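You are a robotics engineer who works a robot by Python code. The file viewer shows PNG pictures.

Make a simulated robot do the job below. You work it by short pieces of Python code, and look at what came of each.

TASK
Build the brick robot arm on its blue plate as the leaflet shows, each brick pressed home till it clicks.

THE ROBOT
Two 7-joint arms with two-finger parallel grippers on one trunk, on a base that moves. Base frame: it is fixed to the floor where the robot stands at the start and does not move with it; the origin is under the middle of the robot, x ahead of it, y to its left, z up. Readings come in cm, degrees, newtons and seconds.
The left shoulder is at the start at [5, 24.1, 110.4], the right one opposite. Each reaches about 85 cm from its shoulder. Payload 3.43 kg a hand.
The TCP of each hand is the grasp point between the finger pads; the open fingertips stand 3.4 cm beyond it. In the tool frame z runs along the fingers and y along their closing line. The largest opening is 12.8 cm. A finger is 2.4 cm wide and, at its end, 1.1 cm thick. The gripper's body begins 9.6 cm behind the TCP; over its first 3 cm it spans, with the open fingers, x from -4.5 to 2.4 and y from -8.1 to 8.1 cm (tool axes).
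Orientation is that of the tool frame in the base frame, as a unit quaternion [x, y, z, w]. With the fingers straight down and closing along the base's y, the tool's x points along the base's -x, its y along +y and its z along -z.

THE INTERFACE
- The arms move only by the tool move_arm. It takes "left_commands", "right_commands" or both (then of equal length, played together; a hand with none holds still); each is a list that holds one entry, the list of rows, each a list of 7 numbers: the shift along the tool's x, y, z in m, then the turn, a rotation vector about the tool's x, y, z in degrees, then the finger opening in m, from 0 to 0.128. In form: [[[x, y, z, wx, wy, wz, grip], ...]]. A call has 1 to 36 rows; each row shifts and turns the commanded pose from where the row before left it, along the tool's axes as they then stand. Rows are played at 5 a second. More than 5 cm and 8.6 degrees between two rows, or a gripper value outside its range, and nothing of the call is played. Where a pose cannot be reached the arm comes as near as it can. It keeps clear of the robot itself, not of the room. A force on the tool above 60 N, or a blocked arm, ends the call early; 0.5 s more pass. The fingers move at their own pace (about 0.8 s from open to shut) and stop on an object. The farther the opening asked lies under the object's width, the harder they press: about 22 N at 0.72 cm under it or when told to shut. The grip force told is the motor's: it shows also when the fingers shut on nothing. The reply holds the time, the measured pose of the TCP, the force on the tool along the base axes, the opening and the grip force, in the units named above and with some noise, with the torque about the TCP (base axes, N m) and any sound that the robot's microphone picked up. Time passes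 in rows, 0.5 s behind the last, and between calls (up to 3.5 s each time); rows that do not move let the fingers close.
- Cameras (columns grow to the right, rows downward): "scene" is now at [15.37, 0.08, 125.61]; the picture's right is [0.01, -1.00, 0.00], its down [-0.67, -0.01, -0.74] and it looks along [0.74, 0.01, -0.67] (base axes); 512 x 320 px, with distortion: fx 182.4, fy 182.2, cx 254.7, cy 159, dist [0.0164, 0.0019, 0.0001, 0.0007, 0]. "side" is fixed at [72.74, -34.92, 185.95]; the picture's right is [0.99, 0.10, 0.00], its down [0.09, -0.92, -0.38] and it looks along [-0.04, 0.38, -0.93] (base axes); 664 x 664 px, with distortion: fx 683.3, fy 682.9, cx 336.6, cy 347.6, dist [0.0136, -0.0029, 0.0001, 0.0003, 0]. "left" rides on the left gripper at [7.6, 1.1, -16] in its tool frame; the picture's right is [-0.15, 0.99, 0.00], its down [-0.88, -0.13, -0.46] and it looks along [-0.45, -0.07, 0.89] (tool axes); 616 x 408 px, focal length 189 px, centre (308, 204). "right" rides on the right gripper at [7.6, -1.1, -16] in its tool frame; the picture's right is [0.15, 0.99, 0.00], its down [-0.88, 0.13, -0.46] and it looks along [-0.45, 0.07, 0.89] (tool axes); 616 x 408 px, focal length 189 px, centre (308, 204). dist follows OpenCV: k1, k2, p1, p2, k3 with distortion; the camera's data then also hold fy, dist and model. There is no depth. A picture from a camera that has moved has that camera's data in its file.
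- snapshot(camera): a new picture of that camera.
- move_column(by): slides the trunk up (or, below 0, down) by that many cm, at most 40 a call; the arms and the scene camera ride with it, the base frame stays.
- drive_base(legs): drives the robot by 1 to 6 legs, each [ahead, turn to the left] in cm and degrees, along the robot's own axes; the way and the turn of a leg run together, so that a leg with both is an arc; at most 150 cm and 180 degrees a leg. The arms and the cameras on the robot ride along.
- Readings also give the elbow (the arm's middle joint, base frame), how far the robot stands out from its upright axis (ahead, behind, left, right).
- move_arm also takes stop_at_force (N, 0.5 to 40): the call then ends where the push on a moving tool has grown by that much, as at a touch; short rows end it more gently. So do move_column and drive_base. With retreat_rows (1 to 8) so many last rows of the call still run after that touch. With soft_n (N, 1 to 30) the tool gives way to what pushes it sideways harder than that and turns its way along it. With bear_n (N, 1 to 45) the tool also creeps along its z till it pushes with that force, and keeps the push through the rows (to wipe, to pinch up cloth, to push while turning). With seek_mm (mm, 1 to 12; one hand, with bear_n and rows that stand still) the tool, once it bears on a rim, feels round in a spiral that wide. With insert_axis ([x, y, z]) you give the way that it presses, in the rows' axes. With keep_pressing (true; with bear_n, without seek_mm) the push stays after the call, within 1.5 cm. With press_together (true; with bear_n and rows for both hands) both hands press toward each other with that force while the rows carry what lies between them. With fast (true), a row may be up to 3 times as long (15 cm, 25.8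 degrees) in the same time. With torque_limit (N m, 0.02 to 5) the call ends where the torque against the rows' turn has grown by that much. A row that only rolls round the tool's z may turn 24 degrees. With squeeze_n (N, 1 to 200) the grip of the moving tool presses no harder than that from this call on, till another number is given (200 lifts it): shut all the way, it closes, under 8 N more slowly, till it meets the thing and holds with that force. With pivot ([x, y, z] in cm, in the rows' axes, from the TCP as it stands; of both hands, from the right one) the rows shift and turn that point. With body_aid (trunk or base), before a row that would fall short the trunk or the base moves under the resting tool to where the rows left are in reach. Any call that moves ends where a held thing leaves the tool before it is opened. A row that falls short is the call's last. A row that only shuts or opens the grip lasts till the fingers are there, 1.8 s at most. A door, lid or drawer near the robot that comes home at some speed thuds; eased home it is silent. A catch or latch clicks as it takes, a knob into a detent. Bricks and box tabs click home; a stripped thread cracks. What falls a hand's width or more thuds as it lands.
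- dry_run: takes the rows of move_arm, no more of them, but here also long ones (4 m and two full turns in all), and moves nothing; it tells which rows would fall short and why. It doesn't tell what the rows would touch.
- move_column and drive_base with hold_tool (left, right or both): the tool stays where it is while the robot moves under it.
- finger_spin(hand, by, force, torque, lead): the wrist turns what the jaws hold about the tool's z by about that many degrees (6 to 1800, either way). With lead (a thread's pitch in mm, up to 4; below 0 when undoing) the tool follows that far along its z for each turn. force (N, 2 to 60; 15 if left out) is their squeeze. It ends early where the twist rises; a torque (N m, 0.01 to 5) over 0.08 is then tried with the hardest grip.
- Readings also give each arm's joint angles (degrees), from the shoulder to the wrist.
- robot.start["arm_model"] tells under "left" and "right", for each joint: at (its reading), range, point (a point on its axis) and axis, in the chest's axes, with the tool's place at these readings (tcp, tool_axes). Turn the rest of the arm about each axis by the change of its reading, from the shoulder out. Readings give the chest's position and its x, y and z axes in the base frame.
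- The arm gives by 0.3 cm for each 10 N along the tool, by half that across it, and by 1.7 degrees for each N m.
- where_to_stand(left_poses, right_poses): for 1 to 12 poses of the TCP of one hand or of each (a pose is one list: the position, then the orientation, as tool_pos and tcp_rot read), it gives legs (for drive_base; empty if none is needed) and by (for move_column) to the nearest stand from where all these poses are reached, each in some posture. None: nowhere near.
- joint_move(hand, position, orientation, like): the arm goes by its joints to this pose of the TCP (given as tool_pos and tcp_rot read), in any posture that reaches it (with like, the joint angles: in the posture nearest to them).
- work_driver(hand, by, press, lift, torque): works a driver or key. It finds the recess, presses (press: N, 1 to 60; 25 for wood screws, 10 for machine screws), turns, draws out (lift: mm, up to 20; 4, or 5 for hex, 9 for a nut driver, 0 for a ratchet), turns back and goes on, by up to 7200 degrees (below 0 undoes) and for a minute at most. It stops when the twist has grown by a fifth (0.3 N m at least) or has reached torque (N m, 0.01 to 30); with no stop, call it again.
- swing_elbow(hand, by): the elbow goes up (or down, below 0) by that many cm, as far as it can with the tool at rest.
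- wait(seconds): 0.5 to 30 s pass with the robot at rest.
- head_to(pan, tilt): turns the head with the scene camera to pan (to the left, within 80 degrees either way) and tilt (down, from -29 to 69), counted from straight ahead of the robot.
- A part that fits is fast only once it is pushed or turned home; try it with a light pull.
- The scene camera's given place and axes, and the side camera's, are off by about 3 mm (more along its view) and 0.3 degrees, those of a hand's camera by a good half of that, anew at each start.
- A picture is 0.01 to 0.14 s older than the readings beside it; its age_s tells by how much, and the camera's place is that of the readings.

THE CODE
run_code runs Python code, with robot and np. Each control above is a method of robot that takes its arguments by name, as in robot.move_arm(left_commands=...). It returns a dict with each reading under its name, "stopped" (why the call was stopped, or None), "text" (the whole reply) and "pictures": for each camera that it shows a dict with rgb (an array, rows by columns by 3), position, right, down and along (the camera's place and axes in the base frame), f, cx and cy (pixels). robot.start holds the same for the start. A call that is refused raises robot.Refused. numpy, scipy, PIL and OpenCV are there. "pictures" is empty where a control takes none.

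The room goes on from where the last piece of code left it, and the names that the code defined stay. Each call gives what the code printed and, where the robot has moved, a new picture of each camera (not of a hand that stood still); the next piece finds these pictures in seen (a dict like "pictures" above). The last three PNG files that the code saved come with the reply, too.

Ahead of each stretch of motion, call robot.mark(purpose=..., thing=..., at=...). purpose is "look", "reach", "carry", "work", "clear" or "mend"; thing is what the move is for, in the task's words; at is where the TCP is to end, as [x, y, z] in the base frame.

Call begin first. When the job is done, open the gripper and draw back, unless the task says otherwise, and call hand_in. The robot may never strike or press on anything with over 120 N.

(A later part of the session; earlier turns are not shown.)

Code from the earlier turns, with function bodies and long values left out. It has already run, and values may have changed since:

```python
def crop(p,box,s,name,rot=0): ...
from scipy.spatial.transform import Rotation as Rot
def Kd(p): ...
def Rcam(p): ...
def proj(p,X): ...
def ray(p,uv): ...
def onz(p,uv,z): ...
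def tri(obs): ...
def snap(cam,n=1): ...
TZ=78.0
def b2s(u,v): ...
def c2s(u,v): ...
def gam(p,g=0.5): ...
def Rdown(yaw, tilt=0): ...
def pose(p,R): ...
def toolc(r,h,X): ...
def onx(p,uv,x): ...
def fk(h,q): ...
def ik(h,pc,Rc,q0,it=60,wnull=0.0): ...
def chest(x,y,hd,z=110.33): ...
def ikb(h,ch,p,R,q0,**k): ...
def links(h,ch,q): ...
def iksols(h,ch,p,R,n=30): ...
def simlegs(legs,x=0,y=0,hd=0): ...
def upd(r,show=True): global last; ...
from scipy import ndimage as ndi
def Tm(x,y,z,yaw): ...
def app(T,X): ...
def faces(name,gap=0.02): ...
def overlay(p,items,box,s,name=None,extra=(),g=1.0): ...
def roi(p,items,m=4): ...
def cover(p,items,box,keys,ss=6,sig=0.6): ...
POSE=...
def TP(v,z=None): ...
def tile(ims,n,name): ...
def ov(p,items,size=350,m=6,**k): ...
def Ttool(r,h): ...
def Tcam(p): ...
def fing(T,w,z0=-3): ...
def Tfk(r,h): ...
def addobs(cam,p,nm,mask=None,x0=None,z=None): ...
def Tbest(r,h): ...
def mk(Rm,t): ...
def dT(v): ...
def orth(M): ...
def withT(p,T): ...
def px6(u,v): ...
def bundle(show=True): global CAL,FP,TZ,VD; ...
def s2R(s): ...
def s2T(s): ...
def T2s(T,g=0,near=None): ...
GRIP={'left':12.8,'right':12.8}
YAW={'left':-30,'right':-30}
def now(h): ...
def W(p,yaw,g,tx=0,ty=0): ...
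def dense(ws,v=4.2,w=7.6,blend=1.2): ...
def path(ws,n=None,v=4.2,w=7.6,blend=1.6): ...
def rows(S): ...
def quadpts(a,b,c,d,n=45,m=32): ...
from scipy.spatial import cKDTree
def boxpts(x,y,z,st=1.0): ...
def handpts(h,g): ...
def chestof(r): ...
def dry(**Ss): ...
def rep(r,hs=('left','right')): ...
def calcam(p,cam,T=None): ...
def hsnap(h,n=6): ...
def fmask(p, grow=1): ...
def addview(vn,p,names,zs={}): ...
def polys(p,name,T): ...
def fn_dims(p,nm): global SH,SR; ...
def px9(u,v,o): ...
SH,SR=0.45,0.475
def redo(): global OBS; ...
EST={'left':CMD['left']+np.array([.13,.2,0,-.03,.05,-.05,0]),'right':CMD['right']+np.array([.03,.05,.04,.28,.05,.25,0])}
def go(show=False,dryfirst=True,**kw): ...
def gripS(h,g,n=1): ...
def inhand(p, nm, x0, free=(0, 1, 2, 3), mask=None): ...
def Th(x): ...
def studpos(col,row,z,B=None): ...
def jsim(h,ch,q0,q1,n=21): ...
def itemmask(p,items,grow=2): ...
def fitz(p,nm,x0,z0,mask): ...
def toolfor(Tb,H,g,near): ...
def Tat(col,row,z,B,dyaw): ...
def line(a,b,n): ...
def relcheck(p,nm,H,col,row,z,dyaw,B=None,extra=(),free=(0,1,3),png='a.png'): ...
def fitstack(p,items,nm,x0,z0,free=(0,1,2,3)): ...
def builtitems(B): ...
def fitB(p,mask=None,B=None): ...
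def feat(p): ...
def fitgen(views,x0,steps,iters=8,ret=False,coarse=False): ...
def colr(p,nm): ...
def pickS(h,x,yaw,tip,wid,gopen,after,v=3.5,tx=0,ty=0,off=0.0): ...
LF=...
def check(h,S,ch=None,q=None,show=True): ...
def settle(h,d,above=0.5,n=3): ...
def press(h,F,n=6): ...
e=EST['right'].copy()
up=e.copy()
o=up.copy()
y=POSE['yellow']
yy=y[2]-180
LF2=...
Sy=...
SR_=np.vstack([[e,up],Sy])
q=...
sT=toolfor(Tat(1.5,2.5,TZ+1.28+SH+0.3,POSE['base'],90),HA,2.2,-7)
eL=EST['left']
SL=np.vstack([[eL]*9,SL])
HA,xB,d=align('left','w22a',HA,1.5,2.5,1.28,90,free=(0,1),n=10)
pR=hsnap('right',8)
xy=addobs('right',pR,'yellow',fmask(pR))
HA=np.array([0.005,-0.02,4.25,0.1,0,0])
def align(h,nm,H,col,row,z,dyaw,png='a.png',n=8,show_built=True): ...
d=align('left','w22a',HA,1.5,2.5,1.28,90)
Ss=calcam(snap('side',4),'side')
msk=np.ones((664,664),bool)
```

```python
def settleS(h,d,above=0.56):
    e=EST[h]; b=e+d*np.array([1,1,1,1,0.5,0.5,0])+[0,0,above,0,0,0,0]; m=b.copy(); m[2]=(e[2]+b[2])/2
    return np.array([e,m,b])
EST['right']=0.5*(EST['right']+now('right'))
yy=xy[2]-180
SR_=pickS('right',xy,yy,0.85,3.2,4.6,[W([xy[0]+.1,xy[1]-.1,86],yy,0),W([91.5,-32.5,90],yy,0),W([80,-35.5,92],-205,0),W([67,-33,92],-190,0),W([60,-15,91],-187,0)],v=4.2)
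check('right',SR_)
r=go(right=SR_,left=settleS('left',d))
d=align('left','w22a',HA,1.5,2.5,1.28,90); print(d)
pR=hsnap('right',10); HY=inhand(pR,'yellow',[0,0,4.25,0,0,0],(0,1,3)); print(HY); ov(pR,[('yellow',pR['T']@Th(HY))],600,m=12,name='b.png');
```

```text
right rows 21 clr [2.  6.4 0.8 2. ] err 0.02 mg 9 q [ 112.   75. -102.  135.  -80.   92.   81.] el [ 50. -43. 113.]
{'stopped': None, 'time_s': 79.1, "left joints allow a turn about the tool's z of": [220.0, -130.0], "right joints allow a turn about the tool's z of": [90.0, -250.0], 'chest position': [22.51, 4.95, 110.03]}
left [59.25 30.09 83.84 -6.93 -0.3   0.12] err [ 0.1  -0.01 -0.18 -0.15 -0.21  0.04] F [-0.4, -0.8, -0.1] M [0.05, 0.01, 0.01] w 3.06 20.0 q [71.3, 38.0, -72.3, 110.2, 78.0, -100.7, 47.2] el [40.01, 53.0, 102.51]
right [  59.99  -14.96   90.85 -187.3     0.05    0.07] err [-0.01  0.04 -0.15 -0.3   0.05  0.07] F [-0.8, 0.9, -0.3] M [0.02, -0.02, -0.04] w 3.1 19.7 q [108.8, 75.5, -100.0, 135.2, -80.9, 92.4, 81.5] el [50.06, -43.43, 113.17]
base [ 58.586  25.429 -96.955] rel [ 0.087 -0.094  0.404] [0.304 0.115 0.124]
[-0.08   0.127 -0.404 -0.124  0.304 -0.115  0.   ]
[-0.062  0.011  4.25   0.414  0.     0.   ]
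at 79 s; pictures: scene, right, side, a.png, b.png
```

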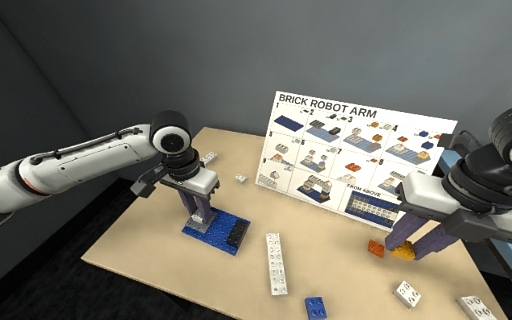

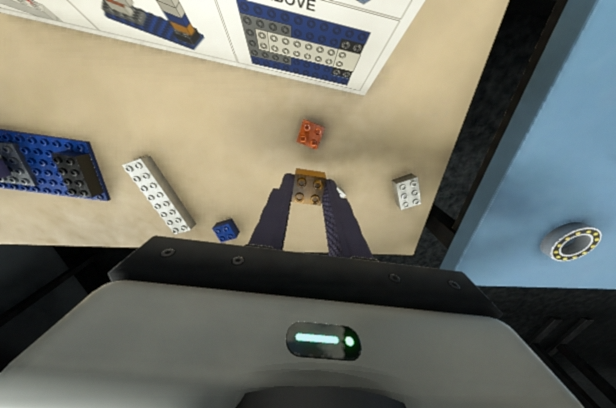

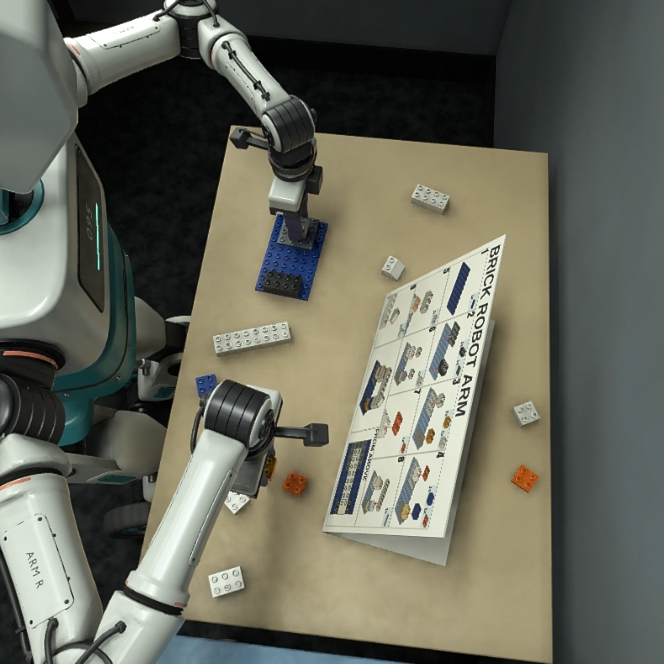

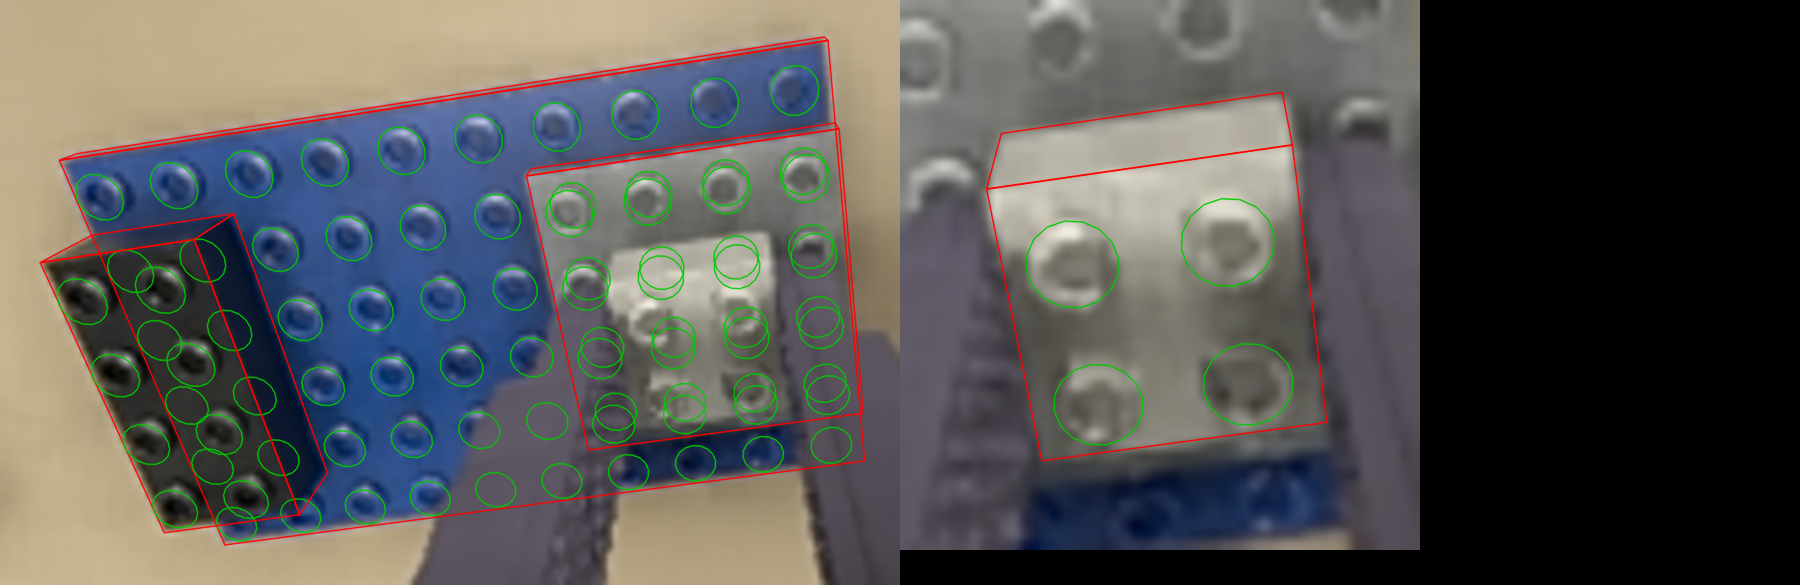

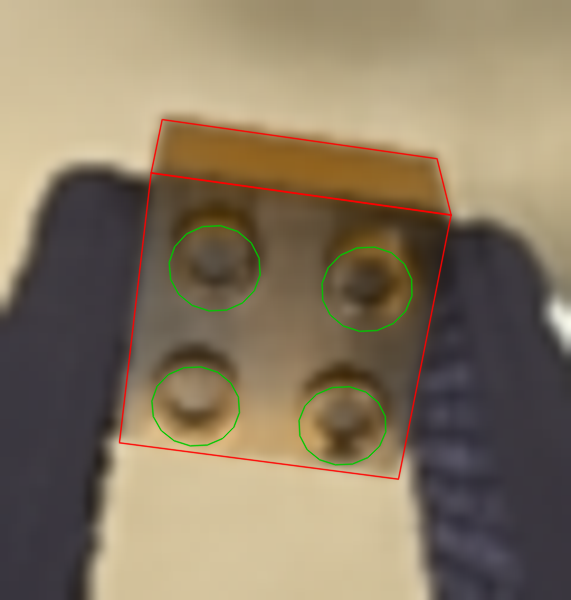

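```python
crop(pR,(0,0,420,105),3.3,'b.png')
def fitB4(p,mask):
    f=lambda x:(withT(p,mk(np.eye(3),[0,0,x[3]])@Tcam(p)),builtitems(x[:3]))
    return fitgen([(f,mask)],[*POSE['base'],0],[.04,.04,.4,.06],iters=10)
p=align.p; print(fitB4(p,fmask(p)&itemmask(p,[('w22a',p['T']@Th(HA))],3)))
def nudge(h,d,k=0.9,dz=0.0):
    e=EST[h]; b=e.copy(); b[:2]+=k*d[:2]; b[3]+=k*d[3] if abs(d[3])>0.3 else 0; b[2]+=dz
    return go(**{h:np.array([e,b])})
nudge('left',d,dz=0.08)
d=align('left','w22a',HA,1.5,2.5,1.28,90); print(d)
p=align.p; print(fitB4(p,fmask(p)&itemmask(p,[('w22a',p['T']@Th(HA))],3)))
```

```text
[ 58.635  25.267 -96.935   0.337]
{'stopped': None, 'time_s': 79.5, "left joints allow a turn about the tool's z of": [220.0, -130.0], 'chest position': [22.51, 4.95, 110.03]}
left [59.22 30.14 83.85 -7.09 -0.32  0.11] err [ 0.13 -0.06 -0.26 -0.31 -0.22  0.03] F [-0.5, -1.2, 0.1] M [0.01, -0.02, 0.01] w 3.06 19.3 q [71.3, 38.1, -72.3, 110.3, 78.0, -100.7, 47.0] el [40.26, 52.78, 102.7]
base [ 58.551  25.374 -97.051] rel [0.062 0.018 0.407] [0.316 0.106 0.065]
[-0.069  0.014 -0.407 -0.065  0.316 -0.107  0.   ]
[ 58.611  25.215 -97.075   0.351]
at 80 s; pictures: scene, side, b.png, a.png
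```

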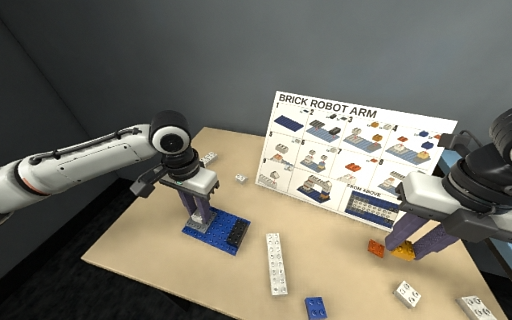

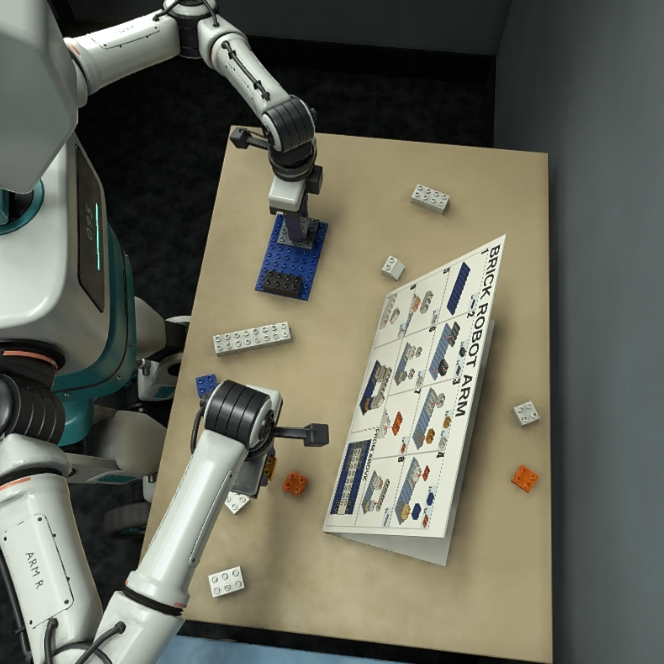

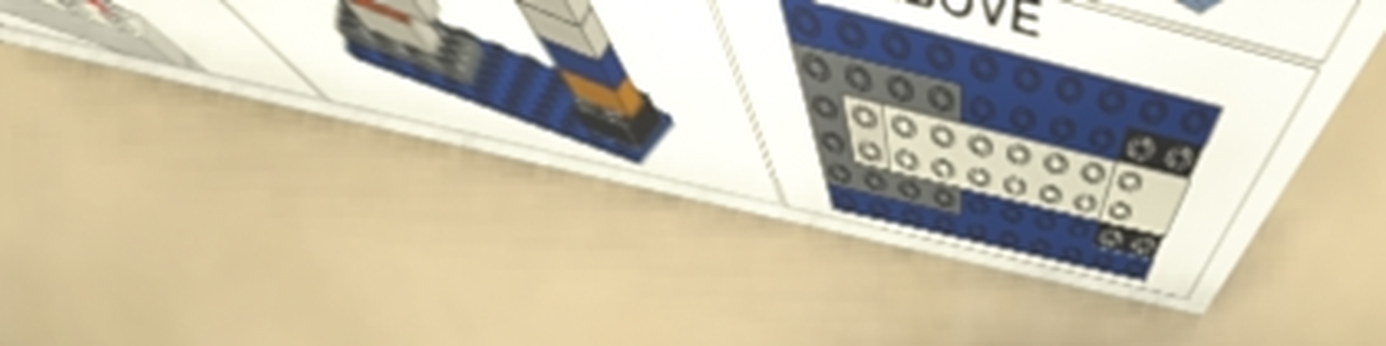

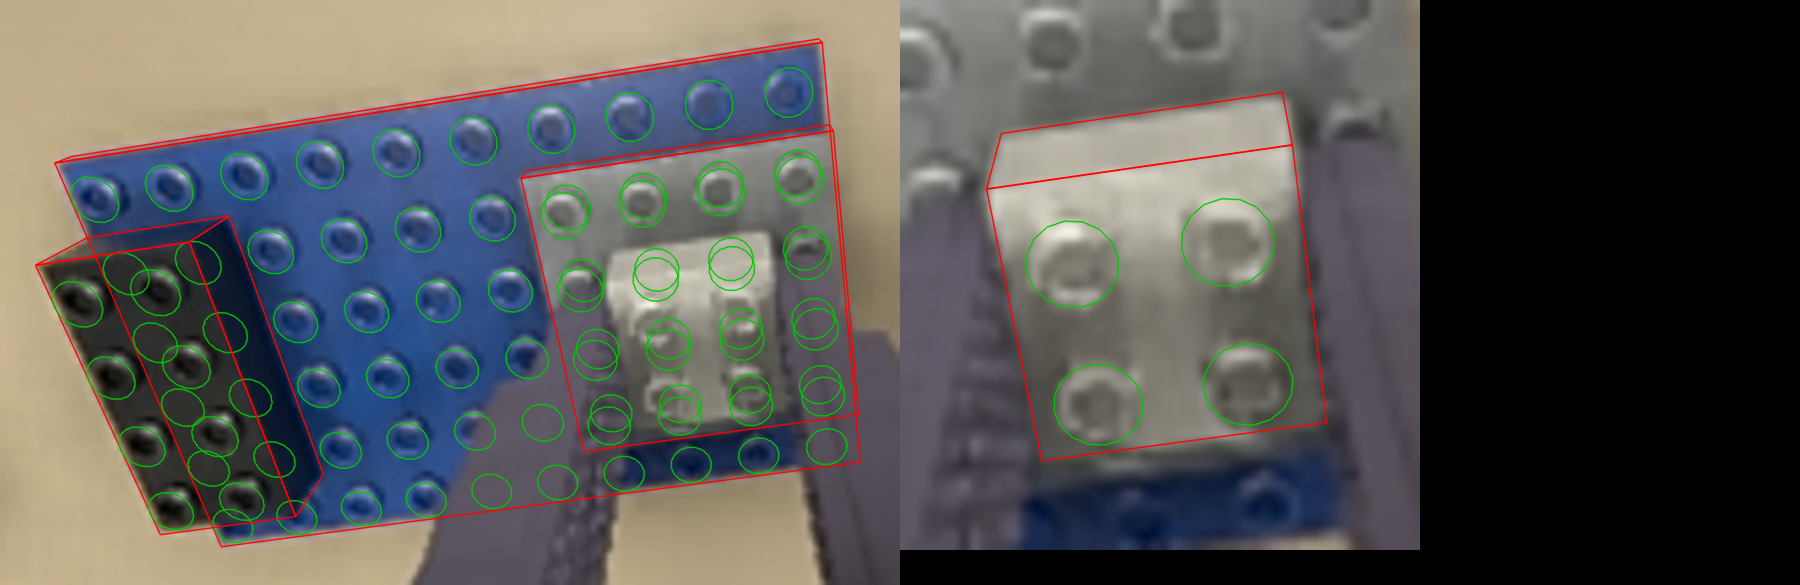

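```python
import inspect
def fitgen(views,x0,steps,iters=8,ret=False,coarse=False,prior=None):
    x=np.array(x0,float); steps=np.array(steps,float)
    for it in range(iters):
        sig=1.5 if (coarse and it<iters//3) else 0.7
        JJ=[];rr=[]
        for fn,mask in views:
            p,items=fn(x); box=roi(p,items,6); keys={}
            if box[2]-box[0]<4 or box[3]-box[1]<4: continue
            ss=6 if (box[2]-box[0])*(box[3]-box[1])<6000 else 4
            C=cover(p,items,box,keys,ss,sig); n=C.shape[2]
            I=feat(p)[box[1]:box[3],box[0]:box[2]]
            I=ndi.gaussian_filter(I,(np.sqrt(sig**2-0.6**2),)*2+(0,))
            fg=1-C[...,0]; m=ndi.binary_dilation(fg>0.5,iterations=4)
            if mask is not None: m&=mask[box[1]:box[3],box[0]:box[2]]
            if m.sum()<30: continue
            mf=m.astype(np.float32); g=lambda A:ndi.gaussian_filter(A,(3,3)+(0,)*(A.ndim-2)); nm_=g(mf)+1e-6
            def hp(A): return (A-0.9*g(A*mf[...,None])/nm_[...,None])[m]
            A=hp(C); y=hp(I-I[m].mean(0)); w=np.ones(len(y))
            for k in range(3):
                Aw=A*w[:,None]; G=np.linalg.inv(Aw.T@Aw+1e-2*np.eye(A.shape[1])); col=G@(Aw.T@(y*w[:,None]))
                res=y-A@col; e=np.linalg.norm(res,axis=1); sc=max(3,2.0*np.median(e)); w=1/np.sqrt(1+(e/sc/1.5)**2)
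            fitgen.cost=float(np.mean(e)); Js=[]
            for i in range(len(x)):
                d=np.zeros(len(x)); d[i]=steps[i]
                D=hp((cover(*fn(x+d),box,keys,ss,sig)[...,:n]-cover(*fn(x-d),box,keys,ss,sig)[...,:n])@col/2)*w[:,None]
                D-=Aw@(G@(Aw.T@D)); Js.append(D.ravel()/sc)
            JJ.append(np.array(Js).T); rr.append((res*w[:,None]).ravel()/sc)
        J=np.vstack(JJ); r_=np.concatenate(rr)
        Hs=J.T@J+1e-3*np.eye(len(x)); gr=J.T@r_
        if prior is not None:
            mu,sd=prior; wp=(4*steps/np.array(sd))**2; Hs=Hs+np.diag(wp); gr=gr+wp*(np.array(mu)-x)/steps
        dx=np.linalg.solve(Hs,gr); x=x+np.clip(dx*1.2,-4,4)*steps
    return (x,np.sqrt(np.diag(np.linalg.inv(Hs)))*steps) if ret else x
def Tadj(T,v): return mk(np.eye(3),[0,0,v[0]])@T@dT([0,0,0,v[1],v[2],0])
def align(h,nm,H,col,row,z,dyaw,png='a.png',n=8,p=None,sdz=0.15,sdt=0.2):
    p=p or hsnap(h,n); align.p=p; sN=T2s(p['T'],GRIP[h],YAW[h]); s0=sN.copy(); s0[2]=(sN[2]+EST[h][2])/2 if abs(sN[2]-EST[h][2])<0.4 else sN[2]; s0[4:6]=(sN[4:6]+EST[h][4:6])/2
    T0=s2T(s0); feat(p); m=fmask(p)&itemmask(p,[(nm,p['T']@Th(H))],3)
    f=lambda x:(calcam(p,h,Tadj(T0,x[3:])),builtitems(x[:3]))
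    x=fitgen([(f,m)],[*POSE['base'],0,0,0],[.04,.04,.3,.08,.3,.3],iters=10,prior=([*POSE['base'],0,0,0],[9,9,99,sdz,sdt,sdt]))
    xB=x[:3]; T=Tadj(T0,x[3:]); q=calcam(p,h,T); Tb=T@Th(H)
    Tt=Tat(col,row,TZ+z,xB,dyaw); Rl=np.linalg.inv(Tt)@Tb; sA=T2s(T,GRIP[h],YAW[h])
    print('base',xB,'tool z,tilt',sA[[2,4,5]],'(read',sN[[2,4,5]],'cmd',EST[h][[2,4,5]],')\n  rel',Rl[:3,3],np.degrees(Rot.from_matrix(Rl[:3,:3]).as_rotvec()))
    if png: tile([ov(q,builtitems(xB),900,g=0.8),ov(q,[(nm,Tb)],550,m=8,g=0.8)],2,png)
    sT=T2s(Tt@np.linalg.inv(Th(H)),GRIP[h],YAW[h]); POSE['base']=list(xB)
    d=sT-sA; d[:3]=Tt[:3,3]-Tb[:3,3]; d[4:6]=0
    return d
print(last['left_tool_pos'])
d=align('left','w22a',HA,1.5,2.5,1.28,90); print(d)
d=align('left','w22a',HA,1.5,2.5,1.28,90,sdz=9,sdt=9,png=None); print(d)
d=align('left','w22a',HA,1.5,2.5,1.28,90); print(d)
```

```text
[59.15, 30.14, 83.9]
base [ 58.61   25.212 -97.061] tool z,tilt [84.148 -0.162  0.027] (read [83.846 -0.316  0.107] cmd [84.101 -0.099  0.08 ] )
  rel [-0.011  0.16   0.709] [0.162 0.027 0.074]
[-0.009 -0.16  -0.709 -0.074  0.     0.     0.   ]
base [ 58.648  25.231 -97.103] tool z,tilt [84.197 -0.45  -0.358] (read [83.846 -0.316  0.107] cmd [84.101 -0.099  0.08 ] )
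  rel [-0.022  0.158  0.758] [ 0.449 -0.358  0.116]
[ 0.002 -0.159 -0.758 -0.116  0.     0.     0.   ]
base [ 58.635  25.209 -97.053] tool z,tilt [84.146 -0.128 -0.13 ] (read [83.846 -0.316  0.107] cmd [84.101 -0.099  0.08 ] )
  rel [-0.024  0.157  0.707] [ 0.128 -0.13   0.066]
[ 0.004 -0.159 -0.707 -0.066  0.     0.     0.   ]
at 80 s; pictures: a.png
```

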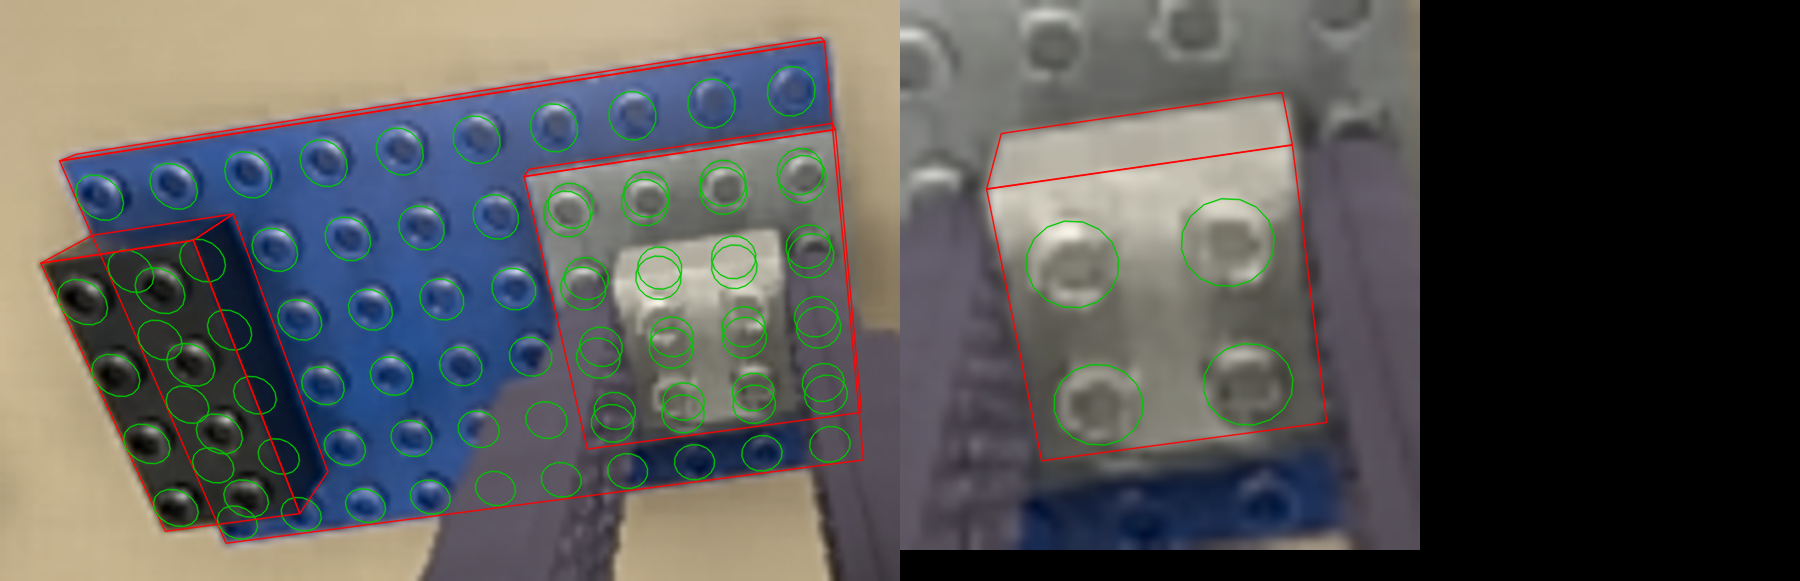

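```python
def setdown(h,d,to=0.25):
    e=EST[h]; m=e.copy(); m[:2]+=d[:2]; m[3]+=d[3] if abs(d[3])>0.25 else 0; b=m.copy(); b[2]+=d[2]+to
    m[2]=max(b[2],min(e[2],b[2]+0.4)); m2=m.copy(); m2[2]=(m[2]+b[2])/2
    return go(**{h:np.array([e,m,m2,b,b])})
robot.mark(purpose='work',thing='white 2x2 brick',at=[59.2,30.0,83.45])
setdown('left',d)
d=align('left','w22a',HA,1.5,2.5,1.28,90); print(d)
```

```text
{'stopped': None, 'time_s': 80.4, "left joints allow a turn about the tool's z of": [220.0, -130.0], 'chest position': [22.47, 4.93, 110.04]}
left [59.15 30.03 83.67 -6.92 -0.47  0.15] err [ 0.07 -0.02  0.03 -0.13 -0.37  0.07] F [-1.0, 0.5, 6.6] M [0.06, 0.12, 0.0] w 3.06 19.1 q [71.1, 37.9, -72.5, 110.3, 77.7, -100.7, 47.3] el [40.38, 52.8, 102.41]
base [ 58.607  25.256 -96.924] tool z,tilt [83.942 -0.107 -0.037] (read [83.673 -0.466  0.153] cmd [83.645 -0.099  0.08 ] )
  rel [-0.036 -0.01   0.503] [ 0.107 -0.037  0.109]
[ 0.037  0.006 -0.503 -0.109  0.     0.     0.   ]
at 80 s; pictures: scene, side, a.png
```

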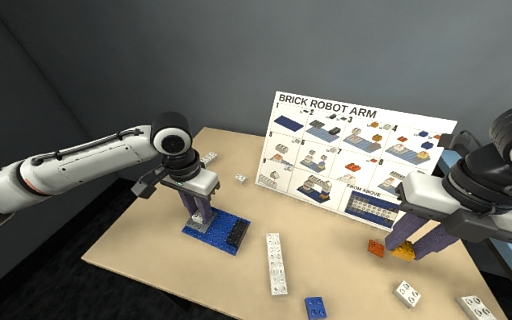

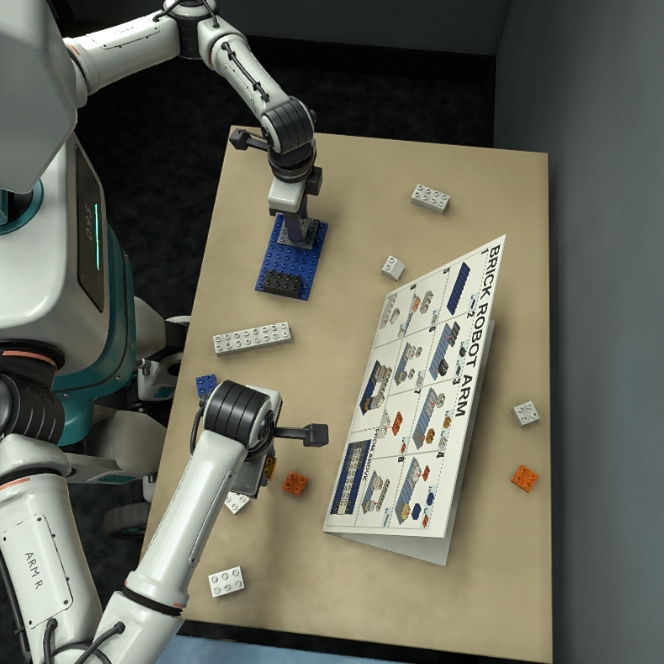

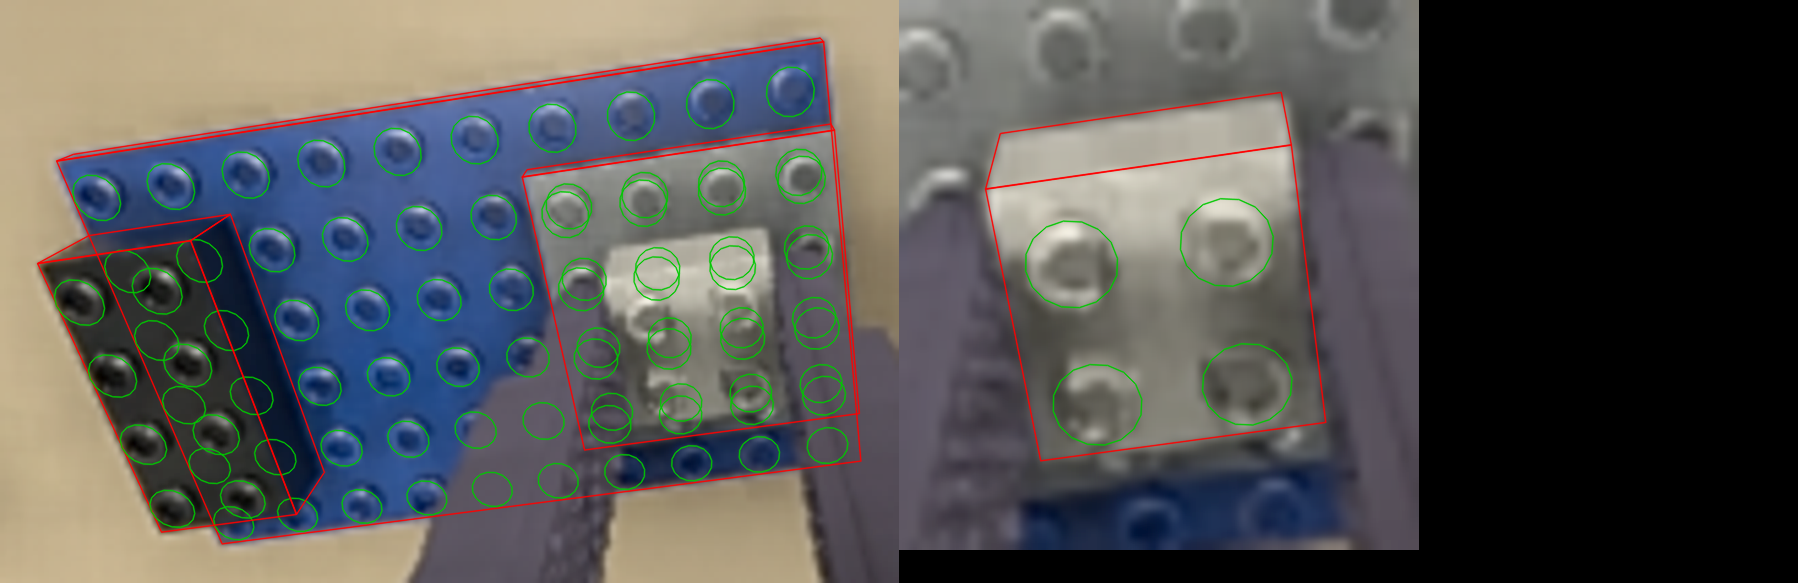

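```python
r=press('left',26,6)
```

```text
{'stopped': None, 'time_s': 81.8, 'left_mean force': [-3.84, 1.56, 22.37], 'right_mean force': [-0.18, 0.03, -0.02], "left joints allow a turn about the tool's z of": [220.0, -130.0], 'chest position': [22.33, 4.91, 110.28]}
left [59.18 30.06 83.89 -6.88 -0.52 -0.12] err [ 0.09  0.01  0.25 -0.1  -0.42 -0.2 ] F [-5.3, 2.7, 25.1] M [0.1, 0.17, 0.02] w 3.06 20.3 q [71.0, 37.9, -72.4, 110.2, 77.4, -100.6, 47.2] el [40.48, 52.69, 102.42]
at 82 s; pictures: scene, side
```

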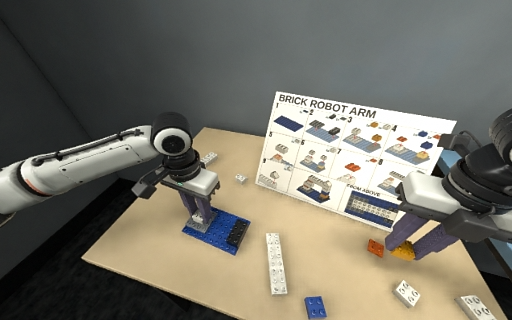

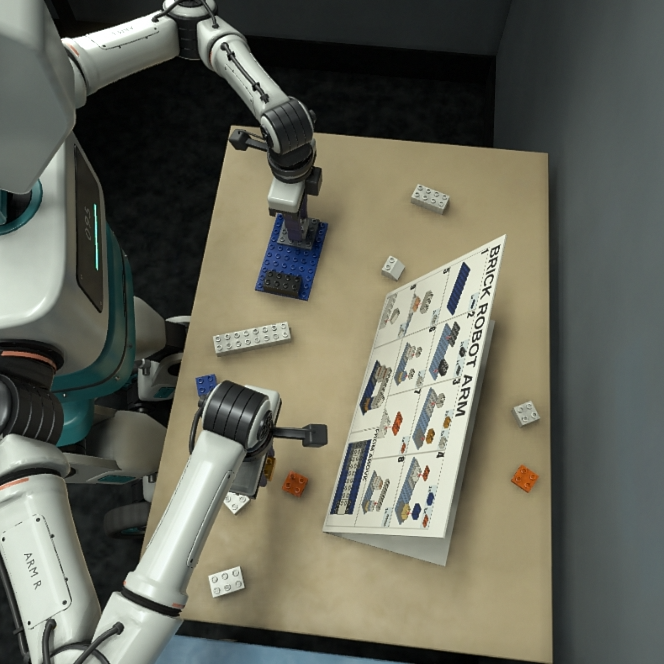

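```python
p=hsnap('left',16)
d=align('left','w22a',HA,1.5,2.5,1.28,90,p=p); print(d)
def joint(h,nm,H,p,free=(0,1,3),sdz=0.15,sdt=0.2):
    # the held brick and the build in one picture model
    s0=T2s(p['T'],GRIP[h],YAW[h]); s0[4:6]=(s0[4:6]+EST[h][4:6])/2; T0=s2T(s0); feat(p); free=list(free); H=np.array(H,float)
    def f(x):
        T=Tadj(T0,x[3:6]); Hh=H.copy(); Hh[free]=x[6:]; return calcam(p,h,T),builtitems(x[:3])+[(nm,T@Th(Hh))]
    x0=[*POSE['base'],0,0,0,*H[free]]
    x=fitgen([(f,fmask(p))],x0,[.04,.04,.3,.08,.3,.3]+list(np.array([.04,.04,.08,.7,1,1])[free]),iters=10,prior=(x0,[9,9,99,sdz,sdt,sdt]+[9]*len(free)))
    Hh=H.copy(); Hh[free]=x[6:]; return x,Hh,Tadj(T0,x[3:6])
for fr in ((0,1,3),(0,1,2,3)):
    x,Hh,T=joint('left','w22a',HA,p,fr); Rl=np.linalg.inv(Tat(1.5,2.5,TZ+1.28,x[:3],90))@T@Th(Hh); print(x,Hh,Rl[:3,3])
crop(gam(p,0.8),(268,148,348,220),14,'b.png')
```

```text
base [ 58.622  25.298 -96.829] tool z,tilt [83.967 -0.318 -0.056] (read [83.895 -0.518 -0.123] cmd [82.966 -0.099  0.08 ] )
  rel [-0.013 -0.001  0.528] [ 0.318 -0.057  0.053]
[ 0.013 -0.001 -0.528 -0.053  0.     0.     0.   ]
[ 58.656  25.283 -96.871   0.062   0.038  -0.2    -0.026  -0.053  -1.015] [-0.026 -0.053  4.25  -1.015  0.     0.   ] [-0.009 -0.027  0.517]
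[ 58.639  25.304 -96.867   0.062  -0.041  -0.11   -0.029  -0.058   4.27   -1.384] [-0.029 -0.058  4.27  -1.384  0.     0.   ] [ 0.007 -0.045  0.497]
at 82 s; pictures: a.png, b.png
```

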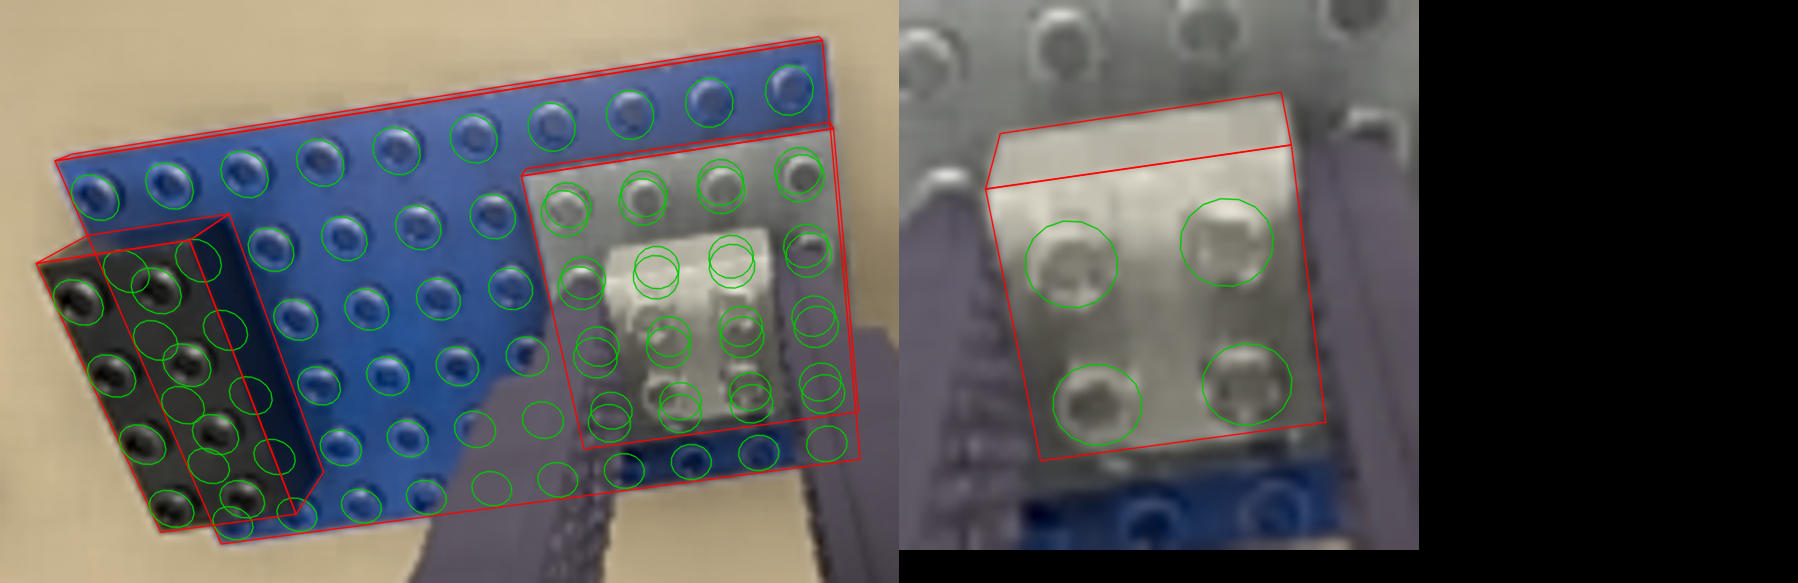

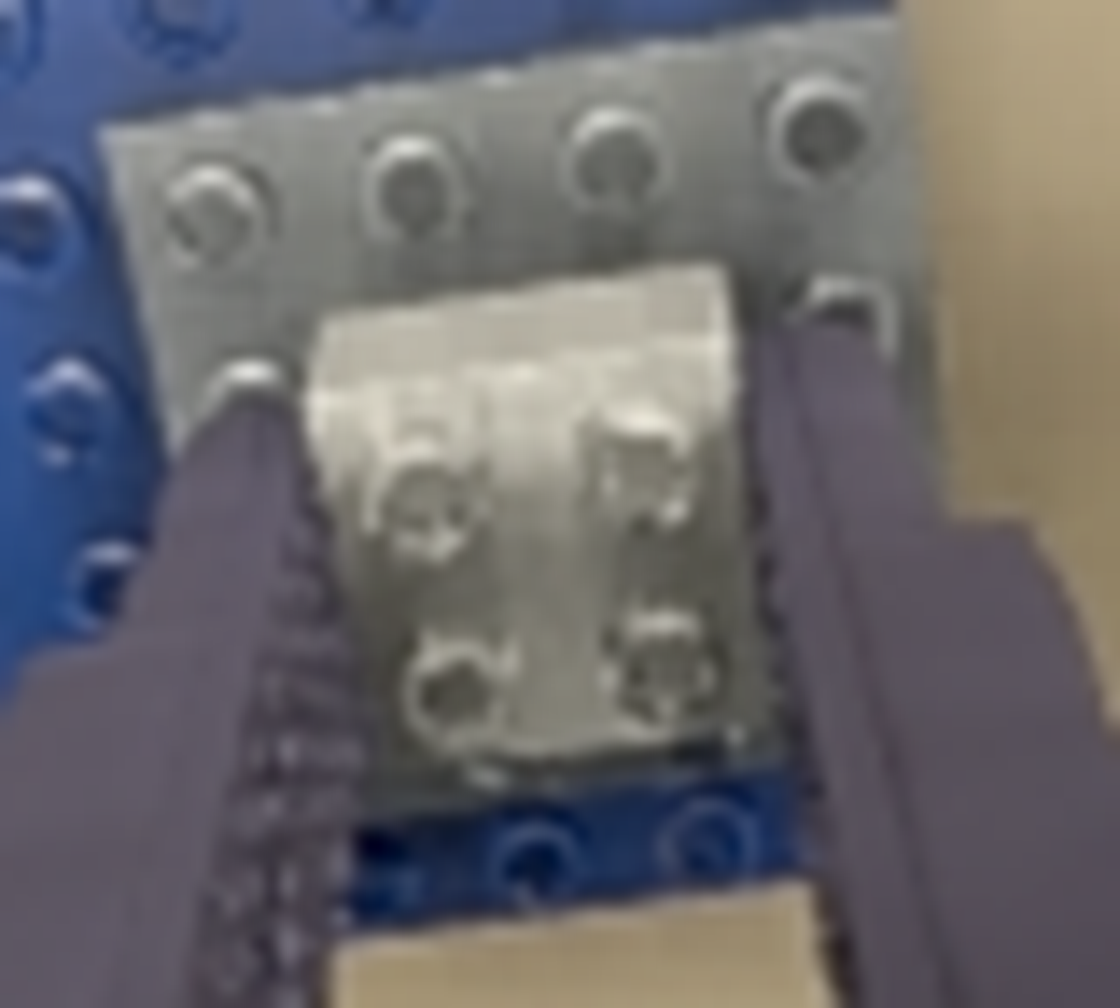

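```python
HA=np.array([-0.01,-0.05,4.25,-1.2,0,0])
robot.mark(purpose='mend',thing='white 2x2 brick',at=[59.2,30.05,84.0])
e=EST['left'].copy(); u=e.copy(); u[2]=84.02; b=u.copy(); b[3]+=1.15; b[1]+=0.03
r=go(left=np.array([e,u,b]))
def align2(h,nm,H,col,row,z,dyaw,free=(0,1,3),n=12,png='a.png'):
    p=hsnap(h,n); align.p=p
    x,Hh,T=joint(h,nm,H,p,free); Tt=Tat(col,row,TZ+z,x[:3],dyaw); Rl=np.linalg.inv(Tt)@T@Th(Hh)
    print('joint: H',Hh[:4],'rel',Rl[:3,3],np.degrees(Rot.from_matrix(Rl[:3,:3]).as_rotvec()))
    return align(h,nm,H,col,row,z,dyaw,png=png,p=p)
d=align2('left','w22a',HA,1.5,2.5,1.28,90); print(d)
```

```text
{'stopped': None, 'time_s': 82.6, "left joints allow a turn about the tool's z of": [220.0, -130.0], 'chest position': [22.5, 4.8, 110.17]}
left [59.26 29.93 83.78 -6.02 -0.28  0.04] err [ 0.18 -0.15 -0.24 -0.39 -0.18 -0.04] F [1.7, 1.0, 4.2] M [0.05, 0.04, -0.02] w 3.06 19.3 q [70.9, 37.9, -72.2, 110.2, 77.6, -100.7, 48.1] el [40.48, 52.69, 102.42]
joint: H [-0.018 -0.038  4.25  -1.209] rel [ 0.11  -0.002  0.515] [ 0.13  -0.045 -0.264]
base [ 58.591  25.135 -96.964] tool z,tilt [83.993 -0.169 -0.047] (read [83.78  -0.279  0.043] cmd [84.02  -0.099  0.08 ] )
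  rel [0.101 0.002 0.554] [ 0.17  -0.043 -0.255]
[-0.101  0.011 -0.554  0.255  0.     0.     0.   ]
at 83 s; pictures: scene, side, a.png
```

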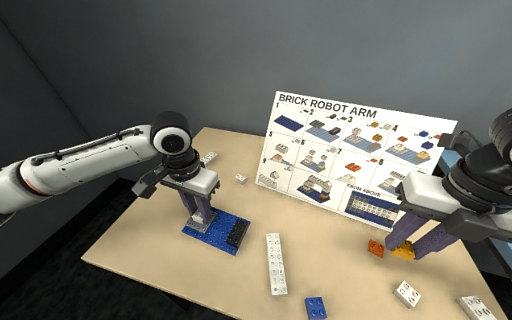

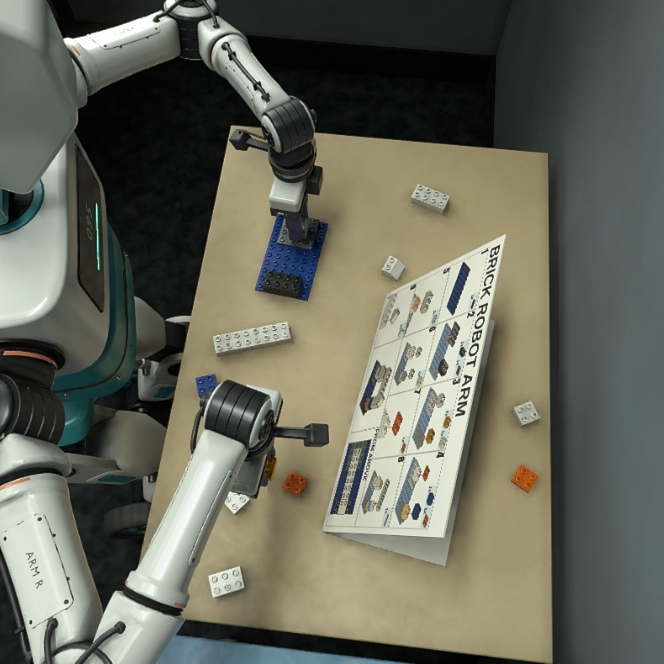

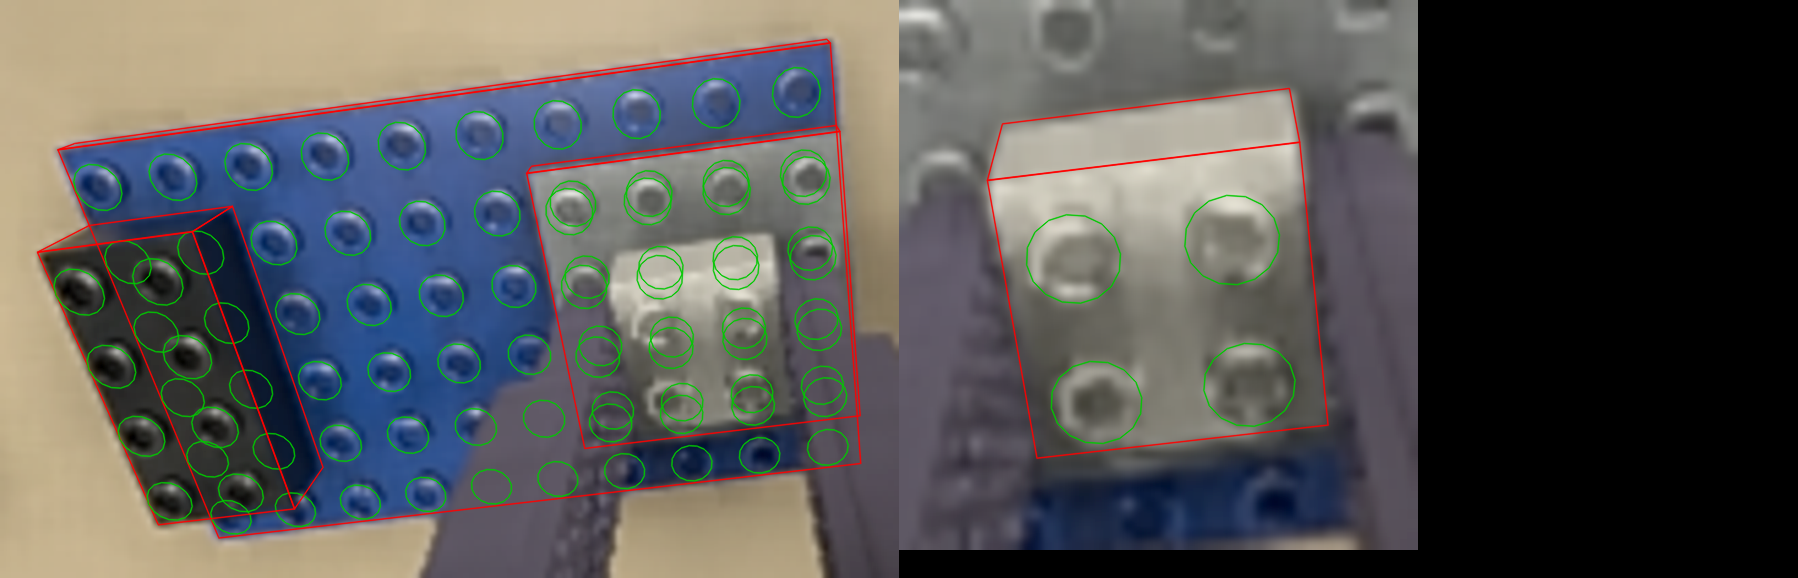

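```python
e=EST['left'].copy(); u=e.copy(); u[2]+=0.24; b=u.copy(); b[3]+=0.25; b[0]-=0.04
r=go(left=np.array([e,u,b,b]))
d=align2('left','w22a',HA,1.5,2.5,1.28,90); print(d)
```

```text
{'stopped': None, 'time_s': 83.2, "left joints allow a turn about the tool's z of": [220.0, -120.0], 'chest position': [22.49, 4.81, 110.17]}
left [59.11 29.93 83.81 -5.51 -0.25  0.  ] err [ 0.06 -0.15 -0.45 -0.13 -0.16 -0.08] F [-0.5, -1.3, 0.7] M [-0.03, -0.01, -0.03] w 3.06 19.3 q [70.8, 38.1, -72.1, 110.6, 77.6, -100.7, 48.7] el [40.24, 52.69, 102.33]
joint: H [-0.022 -0.038  4.25  -1.137] rel [-0.06   0.037  0.54 ] [ 0.215 -0.031  0.354]
base [ 58.599  25.1   -97.005] tool z,tilt [83.974 -0.206 -0.084] (read [83.808 -0.254  0.003] cmd [84.26  -0.099  0.08 ] )
  rel [-0.069  0.023  0.535] [ 0.208 -0.079  0.29 ]
[ 0.066 -0.031 -0.535 -0.29   0.     0.     0.   ]
at 83 s; pictures: scene, side, a.png
```

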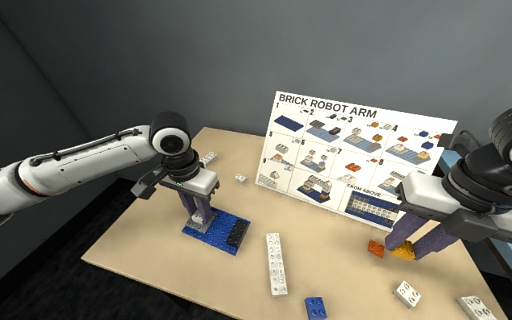

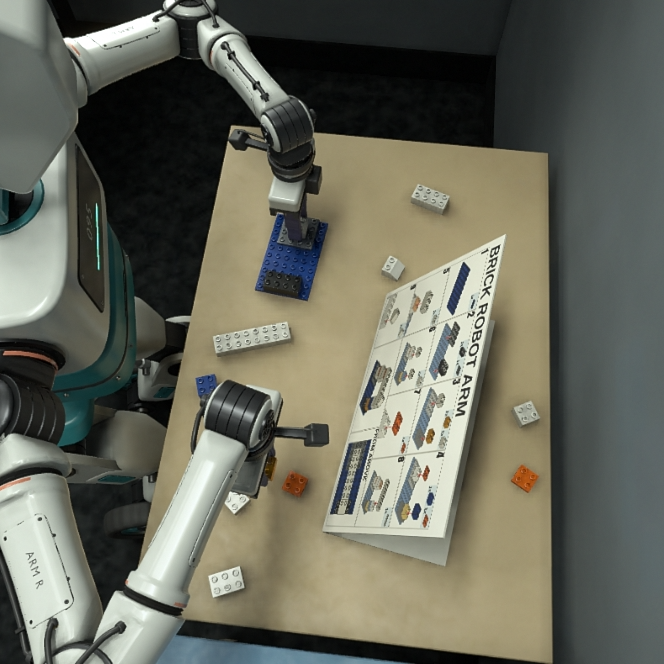

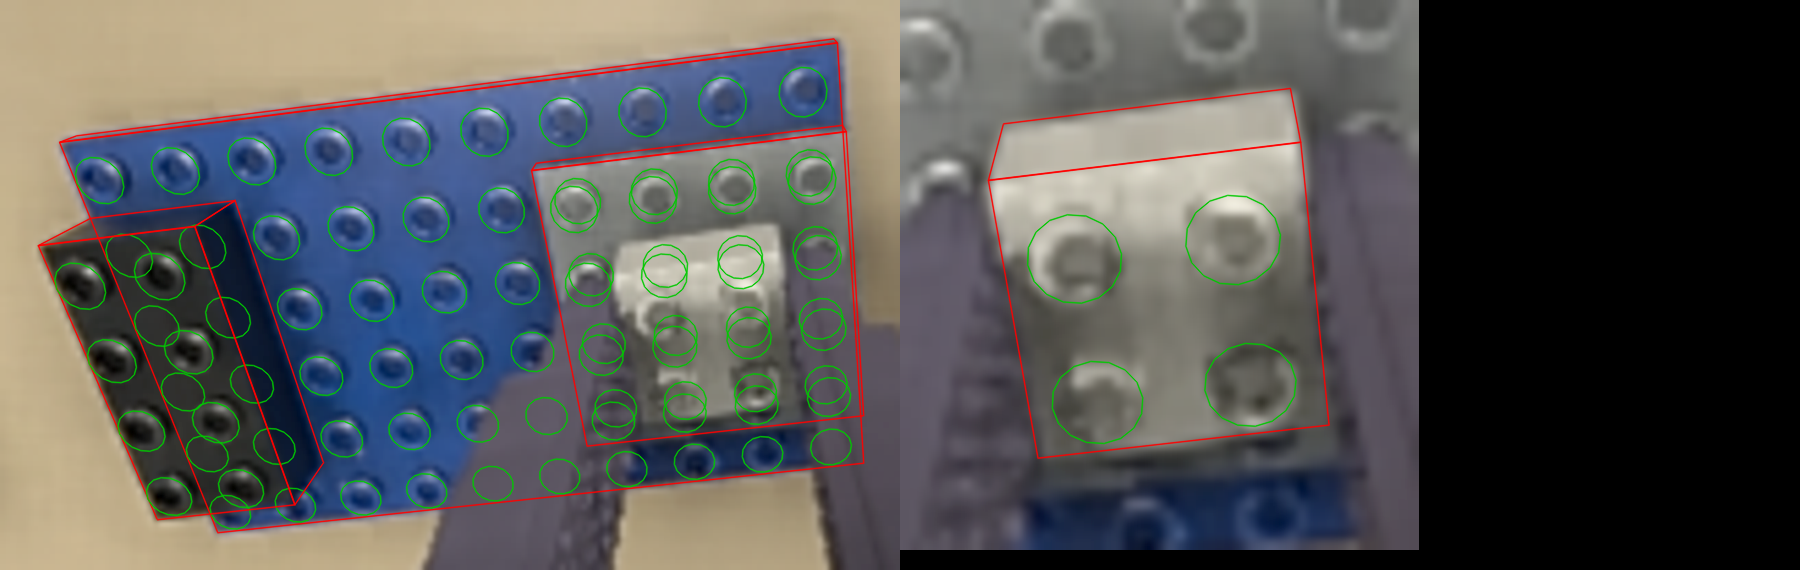

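```python
e=EST['left'].copy(); m=e.copy(); m[:2]+=[0.045,-0.035]; b=m.copy(); b[2]-=0.24
r=go(left=np.array([e,m,(m+b)/2,b,b,b,b]))
d=align2('left','w22a',HA,1.5,2.5,1.28,90); print(d)
```

```text
{'stopped': None, 'time_s': 84.5, 'left_mean force': [-0.52, -0.38, 4.17], 'right_mean force': [0.1, -0.21, -0.17], "left joints allow a turn about the tool's z of": [220.0, -120.0], 'chest position': [22.47, 4.79, 110.18]}
left [59.16 29.89 83.77 -5.47 -0.45 -0.  ] err [ 0.07 -0.15 -0.25 -0.09 -0.35 -0.08] F [-0.9, -0.2, 3.6] M [0.04, 0.09, 0.02] w 3.06 19.5 q [70.8, 37.9, -72.2, 110.4, 77.5, -100.8, 48.8] el [40.44, 52.56, 102.27]
joint: H [-0.026 -0.041  4.25  -1.24 ] rel [-0.011 -0.041  0.522] [ 0.263 -0.019  0.284]
base [ 58.622  25.142 -96.977] tool z,tilt [83.976 -0.268 -0.087] (read [83.771 -0.445 -0.003] cmd [84.02  -0.099  0.08 ] )
  rel [-0.028 -0.051  0.537] [ 0.27  -0.081  0.31 ]
[ 0.034  0.047 -0.537 -0.31   0.     0.     0.   ]
at 85 s; pictures: scene, side, a.png
```

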